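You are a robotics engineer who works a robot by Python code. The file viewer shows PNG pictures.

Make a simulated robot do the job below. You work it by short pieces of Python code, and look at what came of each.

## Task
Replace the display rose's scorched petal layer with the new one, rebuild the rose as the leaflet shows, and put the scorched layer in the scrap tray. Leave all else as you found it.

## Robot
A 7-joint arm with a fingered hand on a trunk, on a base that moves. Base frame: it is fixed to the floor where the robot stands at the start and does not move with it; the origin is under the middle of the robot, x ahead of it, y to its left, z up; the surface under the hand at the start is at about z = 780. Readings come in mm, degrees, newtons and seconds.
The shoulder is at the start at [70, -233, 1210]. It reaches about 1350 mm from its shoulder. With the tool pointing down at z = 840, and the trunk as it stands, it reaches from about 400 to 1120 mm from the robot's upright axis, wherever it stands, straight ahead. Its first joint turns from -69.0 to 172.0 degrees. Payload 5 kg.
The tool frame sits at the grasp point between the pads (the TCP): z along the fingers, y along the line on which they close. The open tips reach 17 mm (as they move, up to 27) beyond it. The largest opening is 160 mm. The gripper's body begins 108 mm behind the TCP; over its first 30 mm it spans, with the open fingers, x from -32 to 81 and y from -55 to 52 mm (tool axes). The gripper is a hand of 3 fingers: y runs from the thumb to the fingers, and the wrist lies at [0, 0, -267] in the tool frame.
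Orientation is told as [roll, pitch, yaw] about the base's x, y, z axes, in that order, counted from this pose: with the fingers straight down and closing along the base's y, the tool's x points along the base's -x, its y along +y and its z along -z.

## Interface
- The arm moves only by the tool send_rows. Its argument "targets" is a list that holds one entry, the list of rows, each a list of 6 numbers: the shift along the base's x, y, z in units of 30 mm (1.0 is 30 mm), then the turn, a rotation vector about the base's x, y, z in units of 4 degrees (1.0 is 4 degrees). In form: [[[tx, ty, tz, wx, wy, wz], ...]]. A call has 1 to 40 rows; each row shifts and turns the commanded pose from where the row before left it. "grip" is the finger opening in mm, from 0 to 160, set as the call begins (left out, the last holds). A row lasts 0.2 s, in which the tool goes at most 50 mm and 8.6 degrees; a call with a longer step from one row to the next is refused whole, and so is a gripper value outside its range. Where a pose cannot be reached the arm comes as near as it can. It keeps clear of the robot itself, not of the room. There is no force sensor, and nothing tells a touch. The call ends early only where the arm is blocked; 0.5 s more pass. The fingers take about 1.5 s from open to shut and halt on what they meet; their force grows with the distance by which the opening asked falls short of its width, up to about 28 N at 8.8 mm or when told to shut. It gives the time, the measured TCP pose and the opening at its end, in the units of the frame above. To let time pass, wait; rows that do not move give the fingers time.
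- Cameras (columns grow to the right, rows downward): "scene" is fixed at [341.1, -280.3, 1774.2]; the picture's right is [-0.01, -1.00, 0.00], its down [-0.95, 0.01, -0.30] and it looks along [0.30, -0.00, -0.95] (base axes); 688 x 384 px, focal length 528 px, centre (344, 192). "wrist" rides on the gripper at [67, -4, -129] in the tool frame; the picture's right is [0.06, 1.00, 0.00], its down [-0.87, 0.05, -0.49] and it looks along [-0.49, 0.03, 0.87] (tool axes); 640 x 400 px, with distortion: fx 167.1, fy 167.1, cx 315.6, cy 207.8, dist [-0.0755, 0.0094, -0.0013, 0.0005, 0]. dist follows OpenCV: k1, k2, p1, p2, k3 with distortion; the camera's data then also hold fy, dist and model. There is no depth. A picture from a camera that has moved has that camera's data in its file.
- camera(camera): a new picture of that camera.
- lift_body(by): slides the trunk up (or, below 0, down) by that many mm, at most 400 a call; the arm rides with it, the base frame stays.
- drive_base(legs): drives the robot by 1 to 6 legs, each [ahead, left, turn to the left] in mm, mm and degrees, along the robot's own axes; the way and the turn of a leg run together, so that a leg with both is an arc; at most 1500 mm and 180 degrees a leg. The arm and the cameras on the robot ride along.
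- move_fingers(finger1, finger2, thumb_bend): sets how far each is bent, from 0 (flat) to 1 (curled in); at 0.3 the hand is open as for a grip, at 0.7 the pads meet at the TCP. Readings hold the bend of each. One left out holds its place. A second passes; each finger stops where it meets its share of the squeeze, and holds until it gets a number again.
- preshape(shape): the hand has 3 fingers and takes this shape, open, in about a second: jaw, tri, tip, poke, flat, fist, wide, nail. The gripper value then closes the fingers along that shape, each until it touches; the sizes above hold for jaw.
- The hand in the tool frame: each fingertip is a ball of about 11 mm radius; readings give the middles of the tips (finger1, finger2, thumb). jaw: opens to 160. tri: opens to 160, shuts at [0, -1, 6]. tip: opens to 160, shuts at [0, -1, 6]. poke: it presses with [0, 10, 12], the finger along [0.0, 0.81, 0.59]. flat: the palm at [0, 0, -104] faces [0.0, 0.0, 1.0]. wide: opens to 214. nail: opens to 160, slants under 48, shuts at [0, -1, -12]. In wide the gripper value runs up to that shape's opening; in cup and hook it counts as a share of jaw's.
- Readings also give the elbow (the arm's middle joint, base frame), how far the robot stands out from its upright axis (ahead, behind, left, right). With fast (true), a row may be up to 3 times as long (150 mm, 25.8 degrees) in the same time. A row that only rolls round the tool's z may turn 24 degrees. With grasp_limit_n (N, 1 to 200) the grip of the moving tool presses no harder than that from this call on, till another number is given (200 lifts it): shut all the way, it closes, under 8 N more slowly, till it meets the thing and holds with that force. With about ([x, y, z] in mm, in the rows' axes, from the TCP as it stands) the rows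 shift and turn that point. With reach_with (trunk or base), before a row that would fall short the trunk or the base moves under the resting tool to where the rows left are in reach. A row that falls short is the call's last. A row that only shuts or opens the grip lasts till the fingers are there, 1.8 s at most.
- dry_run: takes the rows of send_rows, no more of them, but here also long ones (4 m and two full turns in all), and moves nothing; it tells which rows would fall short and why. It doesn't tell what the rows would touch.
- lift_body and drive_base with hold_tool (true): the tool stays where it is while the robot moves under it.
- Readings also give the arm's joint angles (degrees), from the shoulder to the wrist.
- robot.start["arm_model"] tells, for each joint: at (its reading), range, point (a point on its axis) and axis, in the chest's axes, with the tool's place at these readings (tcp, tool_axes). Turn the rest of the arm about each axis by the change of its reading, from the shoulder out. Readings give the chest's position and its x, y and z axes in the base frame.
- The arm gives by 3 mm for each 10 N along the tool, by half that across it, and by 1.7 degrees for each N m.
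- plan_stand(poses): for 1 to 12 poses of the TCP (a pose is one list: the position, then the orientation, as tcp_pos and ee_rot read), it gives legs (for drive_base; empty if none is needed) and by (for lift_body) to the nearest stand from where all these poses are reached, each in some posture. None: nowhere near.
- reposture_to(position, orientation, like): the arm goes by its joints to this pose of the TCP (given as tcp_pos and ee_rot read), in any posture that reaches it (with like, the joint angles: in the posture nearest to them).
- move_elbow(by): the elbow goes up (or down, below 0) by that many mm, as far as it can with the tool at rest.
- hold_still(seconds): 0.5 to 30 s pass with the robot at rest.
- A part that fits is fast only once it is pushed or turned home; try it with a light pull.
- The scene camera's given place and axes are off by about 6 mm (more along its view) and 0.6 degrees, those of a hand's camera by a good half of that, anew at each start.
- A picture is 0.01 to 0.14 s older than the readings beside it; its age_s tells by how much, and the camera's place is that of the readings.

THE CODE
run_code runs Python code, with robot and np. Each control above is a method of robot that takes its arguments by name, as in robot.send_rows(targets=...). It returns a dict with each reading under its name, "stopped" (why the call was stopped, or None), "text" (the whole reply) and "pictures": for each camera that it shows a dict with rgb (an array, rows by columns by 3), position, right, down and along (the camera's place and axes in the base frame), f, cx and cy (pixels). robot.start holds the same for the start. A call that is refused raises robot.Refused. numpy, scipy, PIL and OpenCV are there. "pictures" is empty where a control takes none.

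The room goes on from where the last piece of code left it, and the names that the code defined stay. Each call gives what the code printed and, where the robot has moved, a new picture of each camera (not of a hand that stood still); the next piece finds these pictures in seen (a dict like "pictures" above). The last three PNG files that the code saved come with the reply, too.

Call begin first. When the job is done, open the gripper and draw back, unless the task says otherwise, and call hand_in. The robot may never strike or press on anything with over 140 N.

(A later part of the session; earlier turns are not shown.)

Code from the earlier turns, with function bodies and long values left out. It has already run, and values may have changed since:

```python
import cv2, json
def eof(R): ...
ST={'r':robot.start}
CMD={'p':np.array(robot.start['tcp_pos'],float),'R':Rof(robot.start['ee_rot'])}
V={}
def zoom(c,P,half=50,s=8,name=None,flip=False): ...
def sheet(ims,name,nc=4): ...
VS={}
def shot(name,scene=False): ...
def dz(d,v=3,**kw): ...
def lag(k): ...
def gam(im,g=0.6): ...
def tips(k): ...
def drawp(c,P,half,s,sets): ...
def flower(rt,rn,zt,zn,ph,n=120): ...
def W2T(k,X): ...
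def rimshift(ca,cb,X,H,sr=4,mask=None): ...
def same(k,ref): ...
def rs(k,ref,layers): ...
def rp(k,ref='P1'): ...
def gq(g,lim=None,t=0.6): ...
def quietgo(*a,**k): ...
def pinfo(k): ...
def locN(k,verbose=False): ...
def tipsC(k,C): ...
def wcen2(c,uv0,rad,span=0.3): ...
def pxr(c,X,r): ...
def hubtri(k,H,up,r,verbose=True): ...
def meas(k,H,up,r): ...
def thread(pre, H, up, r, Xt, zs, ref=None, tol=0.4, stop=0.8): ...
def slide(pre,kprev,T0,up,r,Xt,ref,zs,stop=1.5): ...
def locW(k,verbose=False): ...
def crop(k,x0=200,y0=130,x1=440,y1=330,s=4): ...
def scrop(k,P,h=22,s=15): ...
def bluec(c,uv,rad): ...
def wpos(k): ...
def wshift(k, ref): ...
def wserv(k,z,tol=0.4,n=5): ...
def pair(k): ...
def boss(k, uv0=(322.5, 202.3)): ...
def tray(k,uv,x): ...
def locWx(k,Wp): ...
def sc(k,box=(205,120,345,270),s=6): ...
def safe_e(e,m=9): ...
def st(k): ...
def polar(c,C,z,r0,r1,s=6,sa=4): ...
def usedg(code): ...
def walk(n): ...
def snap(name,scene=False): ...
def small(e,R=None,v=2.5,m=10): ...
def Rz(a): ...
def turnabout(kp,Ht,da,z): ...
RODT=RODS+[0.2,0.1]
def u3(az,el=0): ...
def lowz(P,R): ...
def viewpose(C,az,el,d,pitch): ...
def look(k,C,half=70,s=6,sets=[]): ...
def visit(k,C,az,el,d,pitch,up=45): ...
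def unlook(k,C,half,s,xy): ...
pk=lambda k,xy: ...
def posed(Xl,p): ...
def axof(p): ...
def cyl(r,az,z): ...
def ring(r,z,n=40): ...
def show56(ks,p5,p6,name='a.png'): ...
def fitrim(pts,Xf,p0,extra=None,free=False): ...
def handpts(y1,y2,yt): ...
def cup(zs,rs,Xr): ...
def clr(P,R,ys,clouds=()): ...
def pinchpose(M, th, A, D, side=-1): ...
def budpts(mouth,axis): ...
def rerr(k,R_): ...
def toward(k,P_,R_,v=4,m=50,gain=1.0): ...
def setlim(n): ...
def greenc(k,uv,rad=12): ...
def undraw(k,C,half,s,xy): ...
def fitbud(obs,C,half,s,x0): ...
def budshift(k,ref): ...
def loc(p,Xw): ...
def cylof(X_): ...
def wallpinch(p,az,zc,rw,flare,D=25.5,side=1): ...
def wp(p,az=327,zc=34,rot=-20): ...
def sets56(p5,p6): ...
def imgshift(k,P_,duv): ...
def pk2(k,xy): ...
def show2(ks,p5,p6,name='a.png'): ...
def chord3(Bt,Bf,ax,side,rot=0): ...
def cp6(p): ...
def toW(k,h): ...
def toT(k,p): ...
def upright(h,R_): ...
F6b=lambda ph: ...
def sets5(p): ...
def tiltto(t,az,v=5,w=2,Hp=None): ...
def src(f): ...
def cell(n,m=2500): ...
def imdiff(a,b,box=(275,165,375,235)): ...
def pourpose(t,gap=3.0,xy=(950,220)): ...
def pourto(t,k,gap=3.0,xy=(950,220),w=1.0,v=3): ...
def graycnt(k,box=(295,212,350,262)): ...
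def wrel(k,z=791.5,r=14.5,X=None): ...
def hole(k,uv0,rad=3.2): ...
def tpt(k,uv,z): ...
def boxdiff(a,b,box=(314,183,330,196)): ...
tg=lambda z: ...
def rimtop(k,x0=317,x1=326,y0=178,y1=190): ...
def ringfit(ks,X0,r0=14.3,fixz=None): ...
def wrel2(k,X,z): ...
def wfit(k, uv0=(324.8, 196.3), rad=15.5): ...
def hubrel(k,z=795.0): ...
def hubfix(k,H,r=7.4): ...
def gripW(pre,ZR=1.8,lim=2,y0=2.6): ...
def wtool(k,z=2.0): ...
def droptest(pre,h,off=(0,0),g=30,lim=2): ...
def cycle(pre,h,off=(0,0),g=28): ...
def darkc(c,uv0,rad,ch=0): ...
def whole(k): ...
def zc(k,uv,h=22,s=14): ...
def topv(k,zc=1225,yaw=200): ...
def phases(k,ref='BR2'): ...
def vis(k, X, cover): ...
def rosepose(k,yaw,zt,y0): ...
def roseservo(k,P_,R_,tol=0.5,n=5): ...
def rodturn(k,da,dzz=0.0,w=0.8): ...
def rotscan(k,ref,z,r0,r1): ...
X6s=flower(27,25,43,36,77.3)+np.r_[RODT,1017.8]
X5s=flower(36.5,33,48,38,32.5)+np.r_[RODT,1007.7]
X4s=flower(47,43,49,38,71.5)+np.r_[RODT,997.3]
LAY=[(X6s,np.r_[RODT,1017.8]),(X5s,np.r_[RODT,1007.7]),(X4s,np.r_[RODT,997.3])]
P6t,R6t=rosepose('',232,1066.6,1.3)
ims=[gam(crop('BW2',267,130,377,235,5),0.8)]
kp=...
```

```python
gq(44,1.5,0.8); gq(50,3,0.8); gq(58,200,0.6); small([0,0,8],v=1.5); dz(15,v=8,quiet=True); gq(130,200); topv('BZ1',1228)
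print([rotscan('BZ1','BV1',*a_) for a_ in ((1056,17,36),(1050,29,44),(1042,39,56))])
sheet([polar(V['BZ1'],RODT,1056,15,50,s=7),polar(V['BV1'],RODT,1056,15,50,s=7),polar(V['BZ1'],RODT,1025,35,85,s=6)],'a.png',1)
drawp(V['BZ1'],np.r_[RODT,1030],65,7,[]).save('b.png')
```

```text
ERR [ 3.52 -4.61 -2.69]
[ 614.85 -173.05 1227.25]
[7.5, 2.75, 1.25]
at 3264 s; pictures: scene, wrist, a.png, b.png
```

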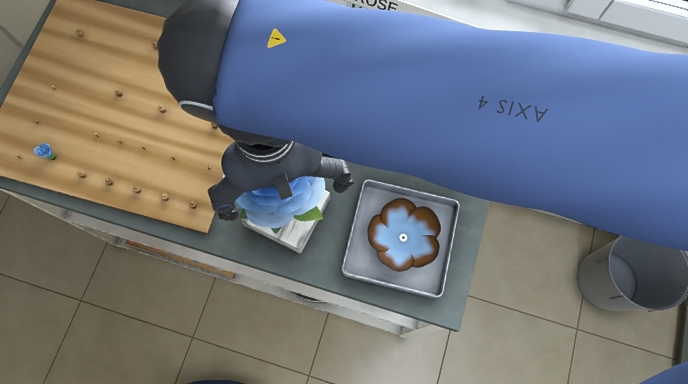

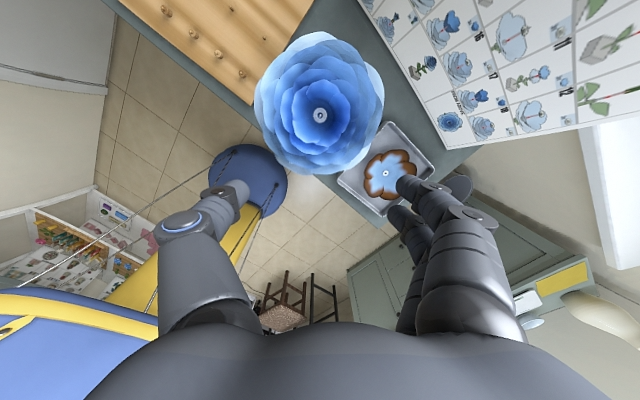

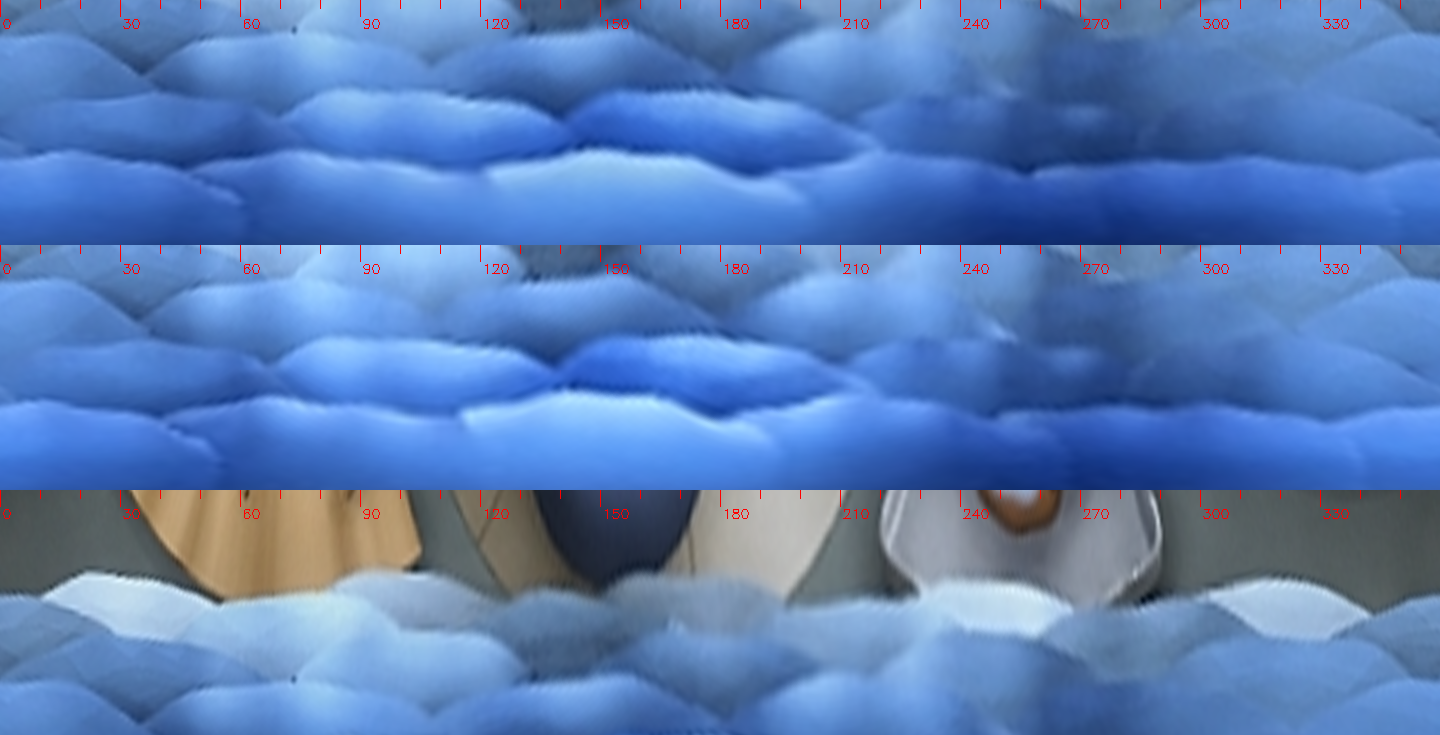

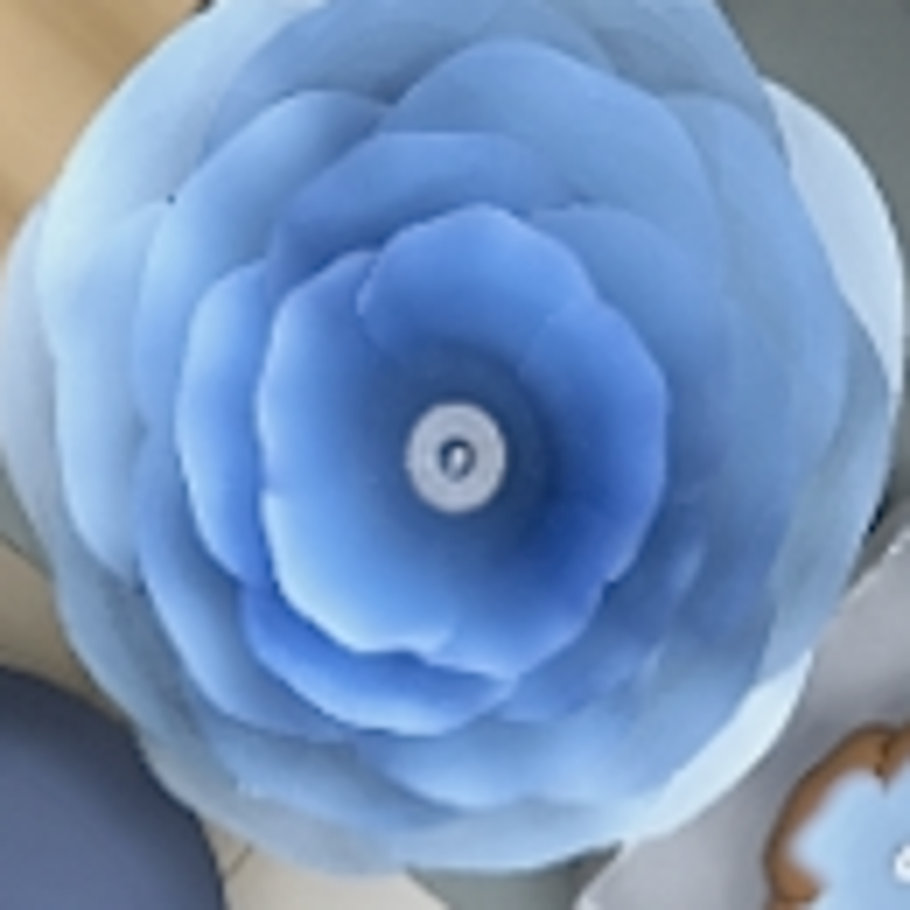

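```python
import linecache
sheet([polar(V['BZ1'],RODT,1056,15,50,s=7),polar(V['BZ1'],RODT,1047,20,60,s=7),polar(V['BZ1'],RODT,1025,35,85,s=6)],'a.png',1)
drawp(V['BZ1'],np.r_[RODT,1030],65,7,[]).save('b.png')
sheet([gam(crop(k_,267,130,377,235,5),0.8) for k_ in ('BW2','BX44','BX38','BY0')],'c.png',2)
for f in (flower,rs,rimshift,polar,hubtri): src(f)
for k_ in ('BW2','BX50','BX47','BX44','BX41','BX38','BY0'):
    if k_ in V: print(k_,V[k_]['tcp'].round(1),V[k_]['r']['opening'],V[k_]['r']['fingertips'],tips(k_))
```

```text
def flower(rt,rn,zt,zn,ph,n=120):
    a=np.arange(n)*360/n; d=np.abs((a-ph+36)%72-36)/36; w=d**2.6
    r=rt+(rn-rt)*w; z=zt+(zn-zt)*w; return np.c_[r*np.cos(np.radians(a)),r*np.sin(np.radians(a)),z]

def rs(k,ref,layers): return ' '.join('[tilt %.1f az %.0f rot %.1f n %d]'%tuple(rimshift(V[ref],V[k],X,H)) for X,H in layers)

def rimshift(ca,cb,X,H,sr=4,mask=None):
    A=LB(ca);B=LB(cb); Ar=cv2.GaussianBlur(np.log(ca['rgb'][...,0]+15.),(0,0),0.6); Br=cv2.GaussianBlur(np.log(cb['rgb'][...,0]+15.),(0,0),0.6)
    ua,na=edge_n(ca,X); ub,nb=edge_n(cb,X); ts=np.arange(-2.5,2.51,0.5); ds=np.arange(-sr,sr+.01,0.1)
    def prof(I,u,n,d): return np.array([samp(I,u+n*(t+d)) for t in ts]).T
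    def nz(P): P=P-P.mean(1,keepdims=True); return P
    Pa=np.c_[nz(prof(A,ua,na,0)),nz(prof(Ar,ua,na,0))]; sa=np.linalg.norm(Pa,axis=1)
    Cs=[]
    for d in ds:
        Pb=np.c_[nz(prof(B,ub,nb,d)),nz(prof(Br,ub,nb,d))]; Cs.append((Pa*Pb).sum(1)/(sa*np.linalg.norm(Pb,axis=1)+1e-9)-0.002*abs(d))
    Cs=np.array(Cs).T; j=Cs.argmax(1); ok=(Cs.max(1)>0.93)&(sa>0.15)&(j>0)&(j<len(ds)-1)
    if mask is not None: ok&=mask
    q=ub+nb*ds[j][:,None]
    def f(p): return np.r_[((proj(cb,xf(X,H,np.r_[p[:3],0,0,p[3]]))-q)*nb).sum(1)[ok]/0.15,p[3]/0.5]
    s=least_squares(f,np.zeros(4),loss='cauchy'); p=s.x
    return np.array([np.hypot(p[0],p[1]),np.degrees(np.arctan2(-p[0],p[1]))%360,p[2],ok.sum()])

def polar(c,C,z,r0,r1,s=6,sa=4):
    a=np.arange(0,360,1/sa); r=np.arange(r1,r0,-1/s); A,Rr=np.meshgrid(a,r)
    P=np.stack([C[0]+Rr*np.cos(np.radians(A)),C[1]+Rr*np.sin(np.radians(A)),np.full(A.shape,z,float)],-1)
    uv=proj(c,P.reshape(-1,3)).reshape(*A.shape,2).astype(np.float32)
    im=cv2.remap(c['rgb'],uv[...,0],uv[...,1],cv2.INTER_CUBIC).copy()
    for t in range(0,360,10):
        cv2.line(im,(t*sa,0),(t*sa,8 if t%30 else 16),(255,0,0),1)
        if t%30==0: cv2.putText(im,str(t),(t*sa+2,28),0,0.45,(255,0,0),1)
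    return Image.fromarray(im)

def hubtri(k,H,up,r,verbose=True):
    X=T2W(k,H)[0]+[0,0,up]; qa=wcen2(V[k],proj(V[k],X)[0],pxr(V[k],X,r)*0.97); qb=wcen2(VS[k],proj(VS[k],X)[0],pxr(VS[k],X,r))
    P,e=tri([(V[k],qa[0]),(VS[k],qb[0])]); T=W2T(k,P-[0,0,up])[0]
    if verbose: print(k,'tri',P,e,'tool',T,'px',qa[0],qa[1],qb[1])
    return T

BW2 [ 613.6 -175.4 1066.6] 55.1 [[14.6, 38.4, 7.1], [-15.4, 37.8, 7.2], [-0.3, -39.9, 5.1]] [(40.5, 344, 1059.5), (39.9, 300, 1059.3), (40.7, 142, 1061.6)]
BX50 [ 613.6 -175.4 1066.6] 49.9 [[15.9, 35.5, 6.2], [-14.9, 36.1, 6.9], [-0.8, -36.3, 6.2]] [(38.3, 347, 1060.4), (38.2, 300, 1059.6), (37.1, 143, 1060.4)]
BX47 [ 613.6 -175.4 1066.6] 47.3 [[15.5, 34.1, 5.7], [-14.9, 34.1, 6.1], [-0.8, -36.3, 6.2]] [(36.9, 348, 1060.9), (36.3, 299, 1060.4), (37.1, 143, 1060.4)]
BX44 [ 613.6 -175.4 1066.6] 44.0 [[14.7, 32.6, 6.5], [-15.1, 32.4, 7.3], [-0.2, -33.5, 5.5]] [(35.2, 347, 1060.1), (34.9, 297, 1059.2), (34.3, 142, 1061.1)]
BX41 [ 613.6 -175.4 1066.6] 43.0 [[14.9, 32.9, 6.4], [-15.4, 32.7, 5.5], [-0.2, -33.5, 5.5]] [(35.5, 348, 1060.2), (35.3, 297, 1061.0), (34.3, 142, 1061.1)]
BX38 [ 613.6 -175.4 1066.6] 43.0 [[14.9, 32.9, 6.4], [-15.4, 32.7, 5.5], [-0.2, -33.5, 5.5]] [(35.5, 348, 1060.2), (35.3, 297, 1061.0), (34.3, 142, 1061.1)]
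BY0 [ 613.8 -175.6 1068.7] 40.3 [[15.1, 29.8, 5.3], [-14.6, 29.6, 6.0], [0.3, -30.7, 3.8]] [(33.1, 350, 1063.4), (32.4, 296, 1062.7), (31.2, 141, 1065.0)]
at 3264 s; pictures: a.png, b.png, c.png
```

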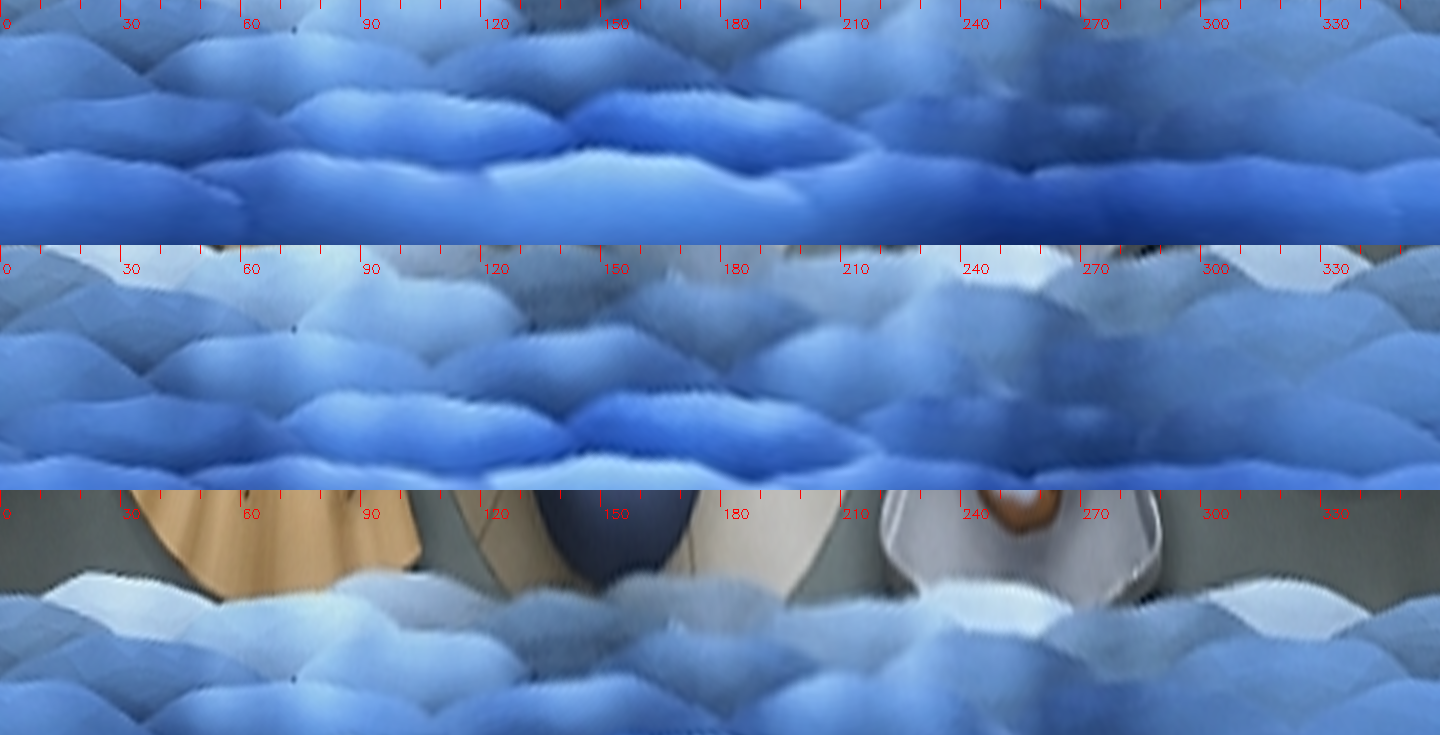

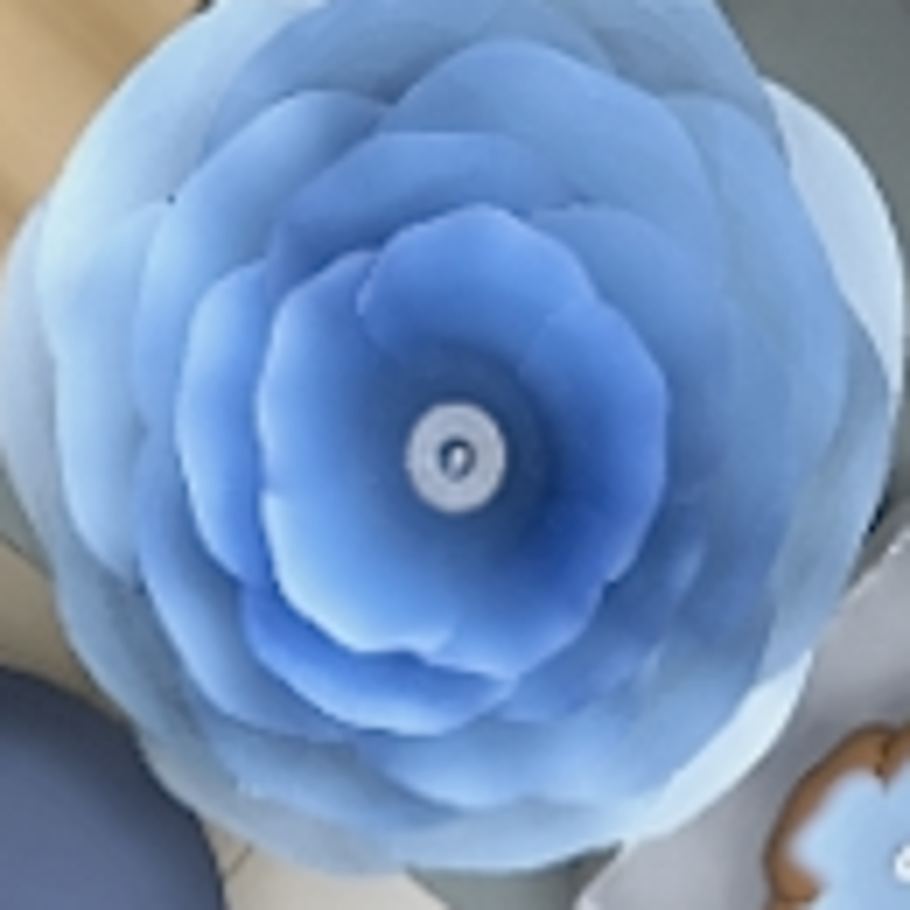

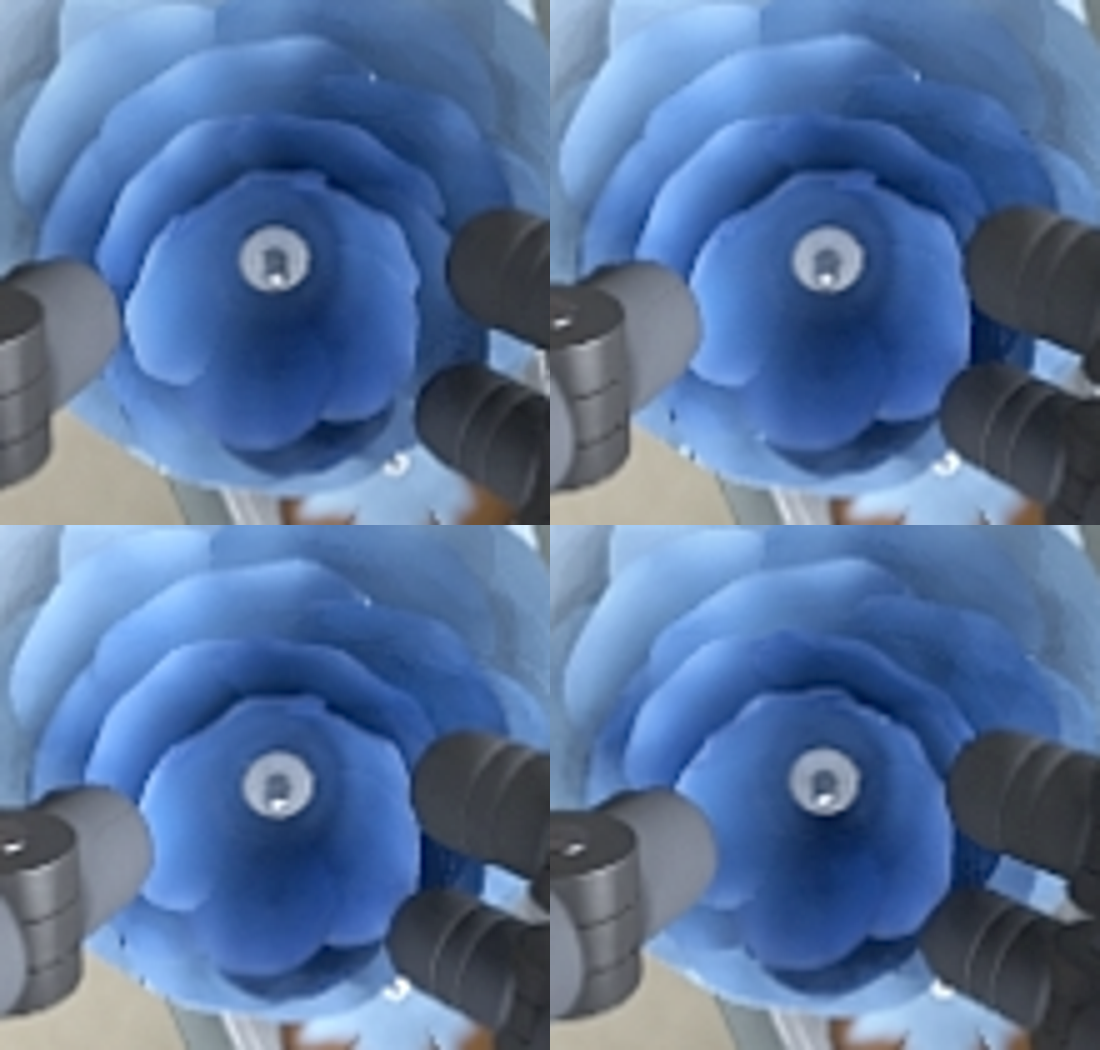

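```python
import re
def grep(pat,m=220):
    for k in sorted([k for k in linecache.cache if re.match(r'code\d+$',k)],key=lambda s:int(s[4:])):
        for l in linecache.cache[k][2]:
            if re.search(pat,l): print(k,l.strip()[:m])
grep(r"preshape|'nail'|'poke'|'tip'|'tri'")
for k_ in ('L6as','L6a0','L6a1','L6a2','L6a3','L6a4','BR0'):
    print(k_,V[k_]['tcp'].round(1),V[k_]['r']['opening'],tips(k_))
```

```text
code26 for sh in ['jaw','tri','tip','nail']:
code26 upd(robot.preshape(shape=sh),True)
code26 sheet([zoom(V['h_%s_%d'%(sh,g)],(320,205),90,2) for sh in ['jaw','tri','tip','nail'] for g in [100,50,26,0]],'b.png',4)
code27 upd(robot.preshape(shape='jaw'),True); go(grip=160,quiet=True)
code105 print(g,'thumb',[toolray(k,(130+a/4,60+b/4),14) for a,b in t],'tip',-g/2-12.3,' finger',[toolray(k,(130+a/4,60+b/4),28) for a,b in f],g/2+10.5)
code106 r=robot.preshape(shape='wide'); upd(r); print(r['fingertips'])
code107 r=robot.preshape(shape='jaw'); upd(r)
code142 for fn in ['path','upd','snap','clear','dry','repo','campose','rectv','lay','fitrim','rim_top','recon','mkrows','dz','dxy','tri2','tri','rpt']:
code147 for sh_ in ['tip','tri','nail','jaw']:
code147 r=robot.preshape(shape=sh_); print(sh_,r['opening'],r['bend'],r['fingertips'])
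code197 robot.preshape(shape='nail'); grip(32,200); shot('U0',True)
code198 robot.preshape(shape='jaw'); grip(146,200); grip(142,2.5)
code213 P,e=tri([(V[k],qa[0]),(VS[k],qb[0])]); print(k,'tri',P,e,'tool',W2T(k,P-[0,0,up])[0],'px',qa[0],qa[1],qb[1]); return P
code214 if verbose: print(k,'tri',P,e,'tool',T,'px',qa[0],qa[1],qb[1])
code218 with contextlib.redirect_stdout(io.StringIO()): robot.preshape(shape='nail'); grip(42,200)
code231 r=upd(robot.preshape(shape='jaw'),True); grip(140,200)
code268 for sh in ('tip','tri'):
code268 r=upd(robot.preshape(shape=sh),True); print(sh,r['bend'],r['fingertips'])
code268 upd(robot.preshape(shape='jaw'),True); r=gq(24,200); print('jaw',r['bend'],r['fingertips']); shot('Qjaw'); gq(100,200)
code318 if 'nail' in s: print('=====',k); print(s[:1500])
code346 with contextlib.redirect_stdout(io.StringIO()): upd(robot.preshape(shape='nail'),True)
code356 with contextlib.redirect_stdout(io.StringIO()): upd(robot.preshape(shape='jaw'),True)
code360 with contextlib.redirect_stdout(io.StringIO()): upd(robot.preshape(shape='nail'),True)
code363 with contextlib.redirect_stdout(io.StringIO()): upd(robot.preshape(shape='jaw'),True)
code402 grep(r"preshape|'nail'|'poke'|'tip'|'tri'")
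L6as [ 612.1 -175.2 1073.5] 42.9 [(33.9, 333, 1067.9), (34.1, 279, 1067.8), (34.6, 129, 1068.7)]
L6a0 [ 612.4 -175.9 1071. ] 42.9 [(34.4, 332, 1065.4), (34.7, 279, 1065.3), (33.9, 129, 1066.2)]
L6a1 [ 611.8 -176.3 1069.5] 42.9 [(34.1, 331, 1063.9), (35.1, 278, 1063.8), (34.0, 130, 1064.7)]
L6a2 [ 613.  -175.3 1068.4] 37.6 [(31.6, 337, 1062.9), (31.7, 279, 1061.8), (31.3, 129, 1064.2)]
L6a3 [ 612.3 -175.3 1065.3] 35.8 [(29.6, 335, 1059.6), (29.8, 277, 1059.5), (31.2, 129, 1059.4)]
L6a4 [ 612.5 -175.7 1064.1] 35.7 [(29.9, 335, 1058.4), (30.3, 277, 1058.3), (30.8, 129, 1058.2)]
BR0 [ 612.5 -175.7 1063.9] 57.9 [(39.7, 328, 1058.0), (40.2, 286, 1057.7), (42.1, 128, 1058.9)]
at 3264 s; pictures: none, as the robot has not moved
```

```python
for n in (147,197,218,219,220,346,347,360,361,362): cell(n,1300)
for k_ in V:
    r=V[k_]['r']
    if 'fingertips' in r and r['fingertips'][0][2]<0 and r['fingertips'][2][2]<0: print(k_,r['opening'],r['fingertips'],r.get('bend'),V[k_]['tcp'].round(1))
```

```text
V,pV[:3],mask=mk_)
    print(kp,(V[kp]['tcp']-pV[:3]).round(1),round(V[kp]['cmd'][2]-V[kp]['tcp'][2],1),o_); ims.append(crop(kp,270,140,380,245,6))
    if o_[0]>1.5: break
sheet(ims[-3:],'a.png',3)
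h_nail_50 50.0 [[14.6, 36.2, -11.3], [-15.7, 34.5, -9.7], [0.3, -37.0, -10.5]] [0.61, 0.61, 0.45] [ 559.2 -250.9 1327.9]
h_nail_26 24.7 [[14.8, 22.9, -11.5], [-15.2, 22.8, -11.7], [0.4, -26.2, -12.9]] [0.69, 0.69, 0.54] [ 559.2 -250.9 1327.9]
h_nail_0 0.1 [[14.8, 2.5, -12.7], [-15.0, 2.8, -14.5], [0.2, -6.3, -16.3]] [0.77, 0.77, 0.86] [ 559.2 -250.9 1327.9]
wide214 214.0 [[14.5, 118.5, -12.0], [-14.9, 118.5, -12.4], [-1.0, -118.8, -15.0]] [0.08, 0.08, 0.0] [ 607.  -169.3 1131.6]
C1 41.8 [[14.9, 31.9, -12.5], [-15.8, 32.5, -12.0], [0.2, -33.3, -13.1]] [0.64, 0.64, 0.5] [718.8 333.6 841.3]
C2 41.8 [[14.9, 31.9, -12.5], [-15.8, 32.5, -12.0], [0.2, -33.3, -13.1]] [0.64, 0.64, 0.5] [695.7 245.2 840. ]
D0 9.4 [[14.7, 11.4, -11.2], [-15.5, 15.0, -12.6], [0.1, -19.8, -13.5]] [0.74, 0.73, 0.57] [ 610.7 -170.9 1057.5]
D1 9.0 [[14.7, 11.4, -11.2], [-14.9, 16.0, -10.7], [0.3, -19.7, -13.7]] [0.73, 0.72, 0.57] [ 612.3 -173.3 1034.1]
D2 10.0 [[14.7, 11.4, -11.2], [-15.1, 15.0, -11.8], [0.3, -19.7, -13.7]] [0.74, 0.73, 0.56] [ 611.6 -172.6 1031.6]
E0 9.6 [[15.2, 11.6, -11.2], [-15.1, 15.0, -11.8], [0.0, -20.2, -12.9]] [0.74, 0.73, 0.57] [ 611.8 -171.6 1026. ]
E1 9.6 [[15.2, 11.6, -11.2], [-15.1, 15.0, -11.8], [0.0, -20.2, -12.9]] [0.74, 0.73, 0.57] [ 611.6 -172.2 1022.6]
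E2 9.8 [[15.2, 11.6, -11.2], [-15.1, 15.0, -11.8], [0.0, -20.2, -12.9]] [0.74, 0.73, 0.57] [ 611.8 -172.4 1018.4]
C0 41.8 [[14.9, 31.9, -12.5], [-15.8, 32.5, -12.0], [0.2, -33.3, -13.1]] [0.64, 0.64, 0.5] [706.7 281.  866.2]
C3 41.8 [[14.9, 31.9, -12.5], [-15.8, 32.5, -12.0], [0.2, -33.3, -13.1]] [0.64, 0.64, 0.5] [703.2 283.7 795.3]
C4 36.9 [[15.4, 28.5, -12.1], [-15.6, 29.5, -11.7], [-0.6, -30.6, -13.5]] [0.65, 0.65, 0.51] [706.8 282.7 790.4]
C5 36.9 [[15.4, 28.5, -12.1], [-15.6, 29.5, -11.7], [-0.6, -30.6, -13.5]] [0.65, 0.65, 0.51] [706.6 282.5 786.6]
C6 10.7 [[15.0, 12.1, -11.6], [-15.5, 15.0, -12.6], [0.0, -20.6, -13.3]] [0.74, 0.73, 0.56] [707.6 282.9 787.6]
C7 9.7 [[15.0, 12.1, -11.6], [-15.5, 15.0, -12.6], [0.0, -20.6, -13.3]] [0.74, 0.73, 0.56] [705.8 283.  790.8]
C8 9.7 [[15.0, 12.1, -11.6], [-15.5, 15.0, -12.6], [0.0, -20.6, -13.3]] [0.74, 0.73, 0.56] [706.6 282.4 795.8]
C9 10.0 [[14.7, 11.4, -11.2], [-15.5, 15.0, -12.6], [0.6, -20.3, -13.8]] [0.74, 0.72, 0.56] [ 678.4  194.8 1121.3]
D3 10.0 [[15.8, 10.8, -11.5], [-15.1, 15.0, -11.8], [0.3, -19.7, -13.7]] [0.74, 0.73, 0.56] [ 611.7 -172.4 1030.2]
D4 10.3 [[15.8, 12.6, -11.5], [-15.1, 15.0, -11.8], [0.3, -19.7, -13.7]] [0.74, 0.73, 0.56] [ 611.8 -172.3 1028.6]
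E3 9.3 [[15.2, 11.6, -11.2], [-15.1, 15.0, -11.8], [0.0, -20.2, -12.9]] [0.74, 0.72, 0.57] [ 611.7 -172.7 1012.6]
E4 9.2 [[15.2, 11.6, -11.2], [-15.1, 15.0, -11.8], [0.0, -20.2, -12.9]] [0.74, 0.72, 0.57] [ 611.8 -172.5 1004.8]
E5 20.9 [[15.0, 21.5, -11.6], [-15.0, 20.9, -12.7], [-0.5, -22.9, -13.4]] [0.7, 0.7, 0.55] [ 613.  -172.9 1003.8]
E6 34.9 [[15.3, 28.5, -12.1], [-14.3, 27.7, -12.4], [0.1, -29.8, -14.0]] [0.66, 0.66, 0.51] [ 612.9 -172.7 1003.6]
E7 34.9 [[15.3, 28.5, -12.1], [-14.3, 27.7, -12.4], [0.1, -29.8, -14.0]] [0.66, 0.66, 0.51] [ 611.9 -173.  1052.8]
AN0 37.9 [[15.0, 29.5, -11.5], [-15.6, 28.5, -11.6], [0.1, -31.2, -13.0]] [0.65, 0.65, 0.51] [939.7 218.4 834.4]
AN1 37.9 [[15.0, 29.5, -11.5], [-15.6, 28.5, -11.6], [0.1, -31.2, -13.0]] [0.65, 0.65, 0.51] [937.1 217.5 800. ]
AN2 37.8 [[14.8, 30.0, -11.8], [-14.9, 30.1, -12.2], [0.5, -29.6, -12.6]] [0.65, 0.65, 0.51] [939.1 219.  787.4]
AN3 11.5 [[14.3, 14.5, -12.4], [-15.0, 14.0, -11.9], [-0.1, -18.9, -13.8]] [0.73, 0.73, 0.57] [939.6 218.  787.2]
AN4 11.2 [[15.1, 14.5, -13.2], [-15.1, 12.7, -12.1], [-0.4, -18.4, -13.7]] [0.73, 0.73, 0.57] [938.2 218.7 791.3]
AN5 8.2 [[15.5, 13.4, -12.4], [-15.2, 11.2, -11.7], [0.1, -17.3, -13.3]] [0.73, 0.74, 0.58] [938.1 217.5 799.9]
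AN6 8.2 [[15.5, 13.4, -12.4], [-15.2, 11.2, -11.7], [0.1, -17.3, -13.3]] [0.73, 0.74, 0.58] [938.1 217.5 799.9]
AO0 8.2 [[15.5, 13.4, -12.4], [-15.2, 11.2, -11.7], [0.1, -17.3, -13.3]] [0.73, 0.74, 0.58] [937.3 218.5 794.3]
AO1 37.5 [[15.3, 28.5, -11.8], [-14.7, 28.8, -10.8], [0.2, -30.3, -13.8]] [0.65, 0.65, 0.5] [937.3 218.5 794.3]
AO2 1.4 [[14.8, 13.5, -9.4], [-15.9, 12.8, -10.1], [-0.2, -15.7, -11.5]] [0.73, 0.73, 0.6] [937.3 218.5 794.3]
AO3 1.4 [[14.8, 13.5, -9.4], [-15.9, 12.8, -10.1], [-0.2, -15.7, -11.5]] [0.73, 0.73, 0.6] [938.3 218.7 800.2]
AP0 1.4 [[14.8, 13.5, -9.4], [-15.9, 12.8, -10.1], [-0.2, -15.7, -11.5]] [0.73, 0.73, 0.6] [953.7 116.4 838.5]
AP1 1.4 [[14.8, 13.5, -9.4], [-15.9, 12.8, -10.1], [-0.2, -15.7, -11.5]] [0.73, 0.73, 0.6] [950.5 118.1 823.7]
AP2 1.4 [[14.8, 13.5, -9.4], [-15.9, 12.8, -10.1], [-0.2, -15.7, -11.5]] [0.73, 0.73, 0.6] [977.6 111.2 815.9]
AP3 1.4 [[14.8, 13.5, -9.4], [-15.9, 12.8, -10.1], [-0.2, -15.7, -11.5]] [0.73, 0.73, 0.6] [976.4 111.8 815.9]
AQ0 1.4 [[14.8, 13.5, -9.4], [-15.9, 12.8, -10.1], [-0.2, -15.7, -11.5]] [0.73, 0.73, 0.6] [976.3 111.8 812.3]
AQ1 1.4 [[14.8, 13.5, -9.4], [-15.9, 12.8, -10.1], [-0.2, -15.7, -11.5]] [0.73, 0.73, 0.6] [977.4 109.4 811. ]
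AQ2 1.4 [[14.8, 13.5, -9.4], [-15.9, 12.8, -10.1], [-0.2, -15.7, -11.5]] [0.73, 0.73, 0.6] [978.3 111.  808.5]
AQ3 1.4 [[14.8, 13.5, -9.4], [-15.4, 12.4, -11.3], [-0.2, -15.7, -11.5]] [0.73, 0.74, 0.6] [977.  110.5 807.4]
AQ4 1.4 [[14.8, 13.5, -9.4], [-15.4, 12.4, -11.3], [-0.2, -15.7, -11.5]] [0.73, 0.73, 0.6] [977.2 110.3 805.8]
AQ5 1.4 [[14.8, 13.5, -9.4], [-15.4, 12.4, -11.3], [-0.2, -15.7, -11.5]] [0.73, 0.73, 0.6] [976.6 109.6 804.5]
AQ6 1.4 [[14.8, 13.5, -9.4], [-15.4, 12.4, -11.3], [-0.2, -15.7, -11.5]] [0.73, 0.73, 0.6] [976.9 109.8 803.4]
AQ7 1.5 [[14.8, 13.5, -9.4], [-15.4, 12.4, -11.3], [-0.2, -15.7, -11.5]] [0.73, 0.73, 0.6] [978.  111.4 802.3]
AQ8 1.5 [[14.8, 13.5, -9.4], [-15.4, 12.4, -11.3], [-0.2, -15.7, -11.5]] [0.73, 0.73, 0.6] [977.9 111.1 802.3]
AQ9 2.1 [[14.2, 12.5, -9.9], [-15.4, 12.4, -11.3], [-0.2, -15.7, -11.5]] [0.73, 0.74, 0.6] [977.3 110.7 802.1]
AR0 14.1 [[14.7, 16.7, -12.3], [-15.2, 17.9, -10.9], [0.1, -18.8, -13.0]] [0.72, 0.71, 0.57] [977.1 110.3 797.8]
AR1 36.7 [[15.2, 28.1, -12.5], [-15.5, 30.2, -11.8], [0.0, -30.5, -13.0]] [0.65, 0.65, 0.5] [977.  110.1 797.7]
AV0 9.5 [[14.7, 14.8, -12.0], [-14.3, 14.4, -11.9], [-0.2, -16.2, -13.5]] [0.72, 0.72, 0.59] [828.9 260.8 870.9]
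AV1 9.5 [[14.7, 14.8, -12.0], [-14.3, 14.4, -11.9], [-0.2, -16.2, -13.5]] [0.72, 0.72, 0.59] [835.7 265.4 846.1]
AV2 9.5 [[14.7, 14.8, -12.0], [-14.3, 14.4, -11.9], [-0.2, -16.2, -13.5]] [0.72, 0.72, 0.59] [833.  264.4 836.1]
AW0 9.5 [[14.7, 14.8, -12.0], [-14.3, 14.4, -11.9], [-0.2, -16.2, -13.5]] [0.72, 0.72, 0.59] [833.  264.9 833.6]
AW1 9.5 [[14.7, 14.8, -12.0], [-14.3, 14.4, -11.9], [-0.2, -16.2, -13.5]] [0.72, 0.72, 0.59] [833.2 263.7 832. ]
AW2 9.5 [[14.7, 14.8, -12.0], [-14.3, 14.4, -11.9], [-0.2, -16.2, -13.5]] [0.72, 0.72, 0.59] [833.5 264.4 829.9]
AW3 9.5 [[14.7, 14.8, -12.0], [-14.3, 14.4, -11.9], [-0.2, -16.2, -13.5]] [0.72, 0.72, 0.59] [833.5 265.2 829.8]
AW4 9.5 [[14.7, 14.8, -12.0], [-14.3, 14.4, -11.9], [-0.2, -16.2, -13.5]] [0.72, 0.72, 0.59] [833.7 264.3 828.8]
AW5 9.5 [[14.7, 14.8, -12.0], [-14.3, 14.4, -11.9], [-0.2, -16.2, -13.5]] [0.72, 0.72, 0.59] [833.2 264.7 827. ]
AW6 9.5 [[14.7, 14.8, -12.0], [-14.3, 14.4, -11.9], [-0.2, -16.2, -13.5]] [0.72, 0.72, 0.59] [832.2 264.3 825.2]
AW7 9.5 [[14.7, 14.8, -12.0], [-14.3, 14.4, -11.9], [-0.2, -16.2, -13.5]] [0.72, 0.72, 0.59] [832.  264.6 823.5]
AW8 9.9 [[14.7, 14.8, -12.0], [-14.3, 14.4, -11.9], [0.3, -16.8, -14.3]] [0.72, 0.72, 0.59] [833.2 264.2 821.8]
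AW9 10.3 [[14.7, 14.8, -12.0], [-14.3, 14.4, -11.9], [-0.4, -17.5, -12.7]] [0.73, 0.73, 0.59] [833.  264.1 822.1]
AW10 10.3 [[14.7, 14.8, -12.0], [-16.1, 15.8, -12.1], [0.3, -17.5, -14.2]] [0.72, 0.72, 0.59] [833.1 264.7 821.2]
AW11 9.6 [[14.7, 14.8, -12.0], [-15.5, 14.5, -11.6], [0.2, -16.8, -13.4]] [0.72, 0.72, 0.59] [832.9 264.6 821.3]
at 3264 s; pictures: none, as the robot has not moved
```

```python
sheet([gam(crop(k_,262,150,382,260,6),0.6) for k_ in ('h_nail_50','C1','AN1','C6')],'a.png',2)
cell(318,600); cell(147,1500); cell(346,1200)
```

```text
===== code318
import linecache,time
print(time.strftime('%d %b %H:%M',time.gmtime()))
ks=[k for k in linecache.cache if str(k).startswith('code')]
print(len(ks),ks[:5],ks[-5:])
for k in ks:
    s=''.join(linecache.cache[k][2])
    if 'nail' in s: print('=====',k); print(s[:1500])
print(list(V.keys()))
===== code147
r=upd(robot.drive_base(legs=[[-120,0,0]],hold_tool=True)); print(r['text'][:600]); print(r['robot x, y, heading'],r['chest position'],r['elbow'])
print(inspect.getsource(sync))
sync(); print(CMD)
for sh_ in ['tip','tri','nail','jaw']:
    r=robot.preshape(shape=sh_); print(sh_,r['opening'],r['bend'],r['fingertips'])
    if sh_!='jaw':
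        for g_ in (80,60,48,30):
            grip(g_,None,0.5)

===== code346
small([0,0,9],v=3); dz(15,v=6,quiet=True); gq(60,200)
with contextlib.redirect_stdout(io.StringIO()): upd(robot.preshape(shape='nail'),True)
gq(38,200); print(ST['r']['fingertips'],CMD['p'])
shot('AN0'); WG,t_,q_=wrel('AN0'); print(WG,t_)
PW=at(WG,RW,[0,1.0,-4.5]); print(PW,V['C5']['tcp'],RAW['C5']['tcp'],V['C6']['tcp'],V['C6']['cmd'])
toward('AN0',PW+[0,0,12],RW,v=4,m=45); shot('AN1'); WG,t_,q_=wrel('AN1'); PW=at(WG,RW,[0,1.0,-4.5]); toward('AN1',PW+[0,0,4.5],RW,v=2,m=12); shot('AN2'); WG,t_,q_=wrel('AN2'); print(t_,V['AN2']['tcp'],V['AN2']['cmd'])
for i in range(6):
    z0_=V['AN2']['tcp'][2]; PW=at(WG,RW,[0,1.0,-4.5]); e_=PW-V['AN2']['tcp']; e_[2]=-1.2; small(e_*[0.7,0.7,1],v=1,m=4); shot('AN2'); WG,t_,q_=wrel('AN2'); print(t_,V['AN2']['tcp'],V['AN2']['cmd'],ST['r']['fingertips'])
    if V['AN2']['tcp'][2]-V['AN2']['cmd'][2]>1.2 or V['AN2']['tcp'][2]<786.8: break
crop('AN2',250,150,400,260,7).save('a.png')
at 3264 s; pictures: a.png
```

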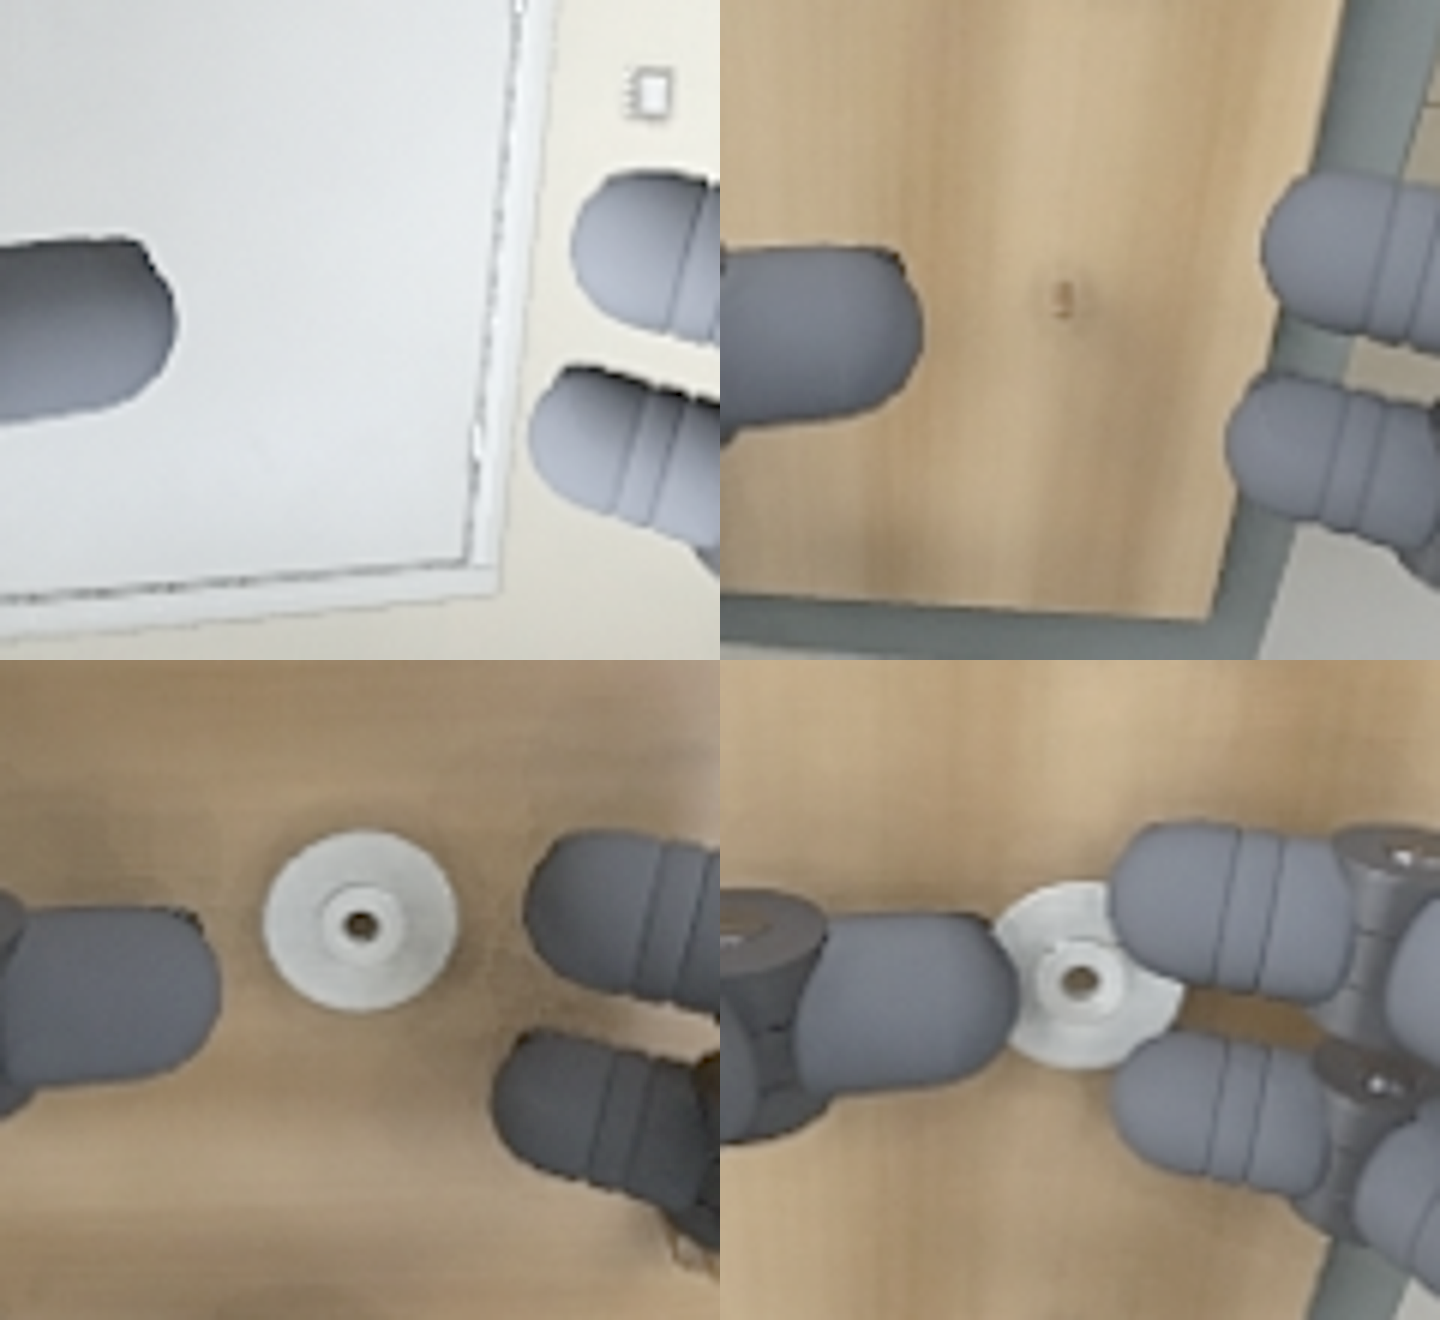

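```python
for k_ in ('BW2','BX50','BX47','BX44','BX41','BX38','BY0'):
    print(k_,rs(k_,'BW1',LAY),tips(k_))
print()
for k_ in ('BS2','BT66','BT62','BT58','BU0','BU1','BU2','BV0'):
    if k_ in V: print(k_,V[k_]['r']['opening'],rs(k_,'BS1',LAY),tips(k_))
sheet([zoom(VS[k_],np.r_[RODT,1048],36,9) for k_ in ('BW1','BW2','BX44','BY0')],'a.png',2)
```

```text
BW2 [tilt 0.4 az 82 rot 0.0 n 99] [tilt 0.3 az 68 rot -0.7 n 94] [tilt 0.4 az 55 rot 0.1 n 68] [(40.5, 344, 1059.5), (39.9, 300, 1059.3), (40.7, 142, 1061.6)]
BX50 [tilt 0.4 az 82 rot 0.1 n 88] [tilt 0.3 az 66 rot -1.0 n 87] [tilt 0.4 az 47 rot 0.2 n 64] [(38.3, 347, 1060.4), (38.2, 300, 1059.6), (37.1, 143, 1060.4)]
BX47 [tilt 0.5 az 89 rot 0.9 n 87] [tilt 1.4 az 122 rot -0.8 n 84] [tilt 0.8 az 97 rot 0.7 n 67] [(36.9, 348, 1060.9), (36.3, 299, 1060.4), (37.1, 143, 1060.4)]
BX44 [tilt 0.5 az 25 rot 0.7 n 82] [tilt 2.7 az 137 rot -1.1 n 81] [tilt 1.5 az 122 rot 0.8 n 62] [(35.2, 347, 1060.1), (34.9, 297, 1059.2), (34.3, 142, 1061.1)]
BX41 [tilt 0.5 az 44 rot 0.6 n 83] [tilt 3.5 az 140 rot 0.1 n 77] [tilt 1.4 az 115 rot 0.7 n 63] [(35.5, 348, 1060.2), (35.3, 297, 1061.0), (34.3, 142, 1061.1)]
BX38 [tilt 0.5 az 45 rot 0.6 n 81] [tilt 3.3 az 137 rot -1.1 n 79] [tilt 1.5 az 117 rot 0.8 n 63] [(35.5, 348, 1060.2), (35.3, 297, 1061.0), (34.3, 142, 1061.1)]
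BY0 [tilt 4.1 az 135 rot 4.8 n 65] [tilt 5.2 az 143 rot 0.4 n 53] [tilt 0.4 az 37 rot 1.0 n 59] [(33.1, 350, 1063.4), (32.4, 296, 1062.7), (31.2, 141, 1065.0)]

BS2 71.8 [tilt 0.5 az 70 rot -0.5 n 116] [tilt 0.3 az 55 rot -0.0 n 98] [tilt 0.5 az 52 rot 0.4 n 87] [(48.4, 305, 1051.9), (47.3, 267, 1051.5), (49.2, 103, 1051.7)]
BT66 66.7 [tilt 1.6 az 310 rot -0.7 n 115] [tilt 1.7 az 304 rot -0.6 n 98] [tilt 0.5 az 337 rot -0.3 n 85] [(45.6, 305, 1051.0), (45.4, 267, 1051.0), (46.2, 104, 1052.8)]
BT62 62.7 [tilt 2.2 az 307 rot -0.4 n 115] [tilt 2.0 az 302 rot 0.1 n 89] [tilt 1.9 az 75 rot 0.4 n 75] [(45.4, 305, 1051.6), (44.1, 265, 1051.0), (43.5, 103, 1052.2)]
BT58 62.7 [tilt 2.2 az 307 rot -0.6 n 115] [tilt 2.1 az 302 rot -0.1 n 88] [tilt 2.0 az 79 rot 0.3 n 74] [(45.4, 305, 1051.6), (44.1, 265, 1051.0), (43.5, 103, 1052.2)]
BU0 62.8 [tilt 2.1 az 267 rot -0.3 n 116] [tilt 1.9 az 267 rot -1.2 n 83] [tilt 2.5 az 91 rot 0.5 n 73] [(45.2, 303, 1052.7), (44.6, 264, 1052.1), (43.4, 104, 1053.2)]
BU1 62.8 [tilt 1.9 az 271 rot 3.5 n 110] [tilt 2.3 az 250 rot -0.7 n 66] [tilt 2.7 az 90 rot 0.8 n 69] [(45.3, 307, 1053.3), (44.9, 268, 1052.6), (43.2, 109, 1053.7)]
BU2 62.8 [tilt 2.4 az 333 rot 6.6 n 108] [tilt 3.3 az 306 rot 0.2 n 66] [tilt 3.0 az 75 rot 0.4 n 68] [(45.7, 313, 1053.1), (44.3, 274, 1052.6), (43.3, 111, 1053.5)]
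BV0 69.0 [tilt 0.8 az 61 rot 6.5 n 109] [tilt 0.2 az 244 rot -0.6 n 76] [tilt 0.4 az 82 rot 1.5 n 74] [(47.4, 312, 1052.9), (46.7, 275, 1053.2), (46.1, 111, 1053.4)]
at 3264 s; pictures: a.png
```

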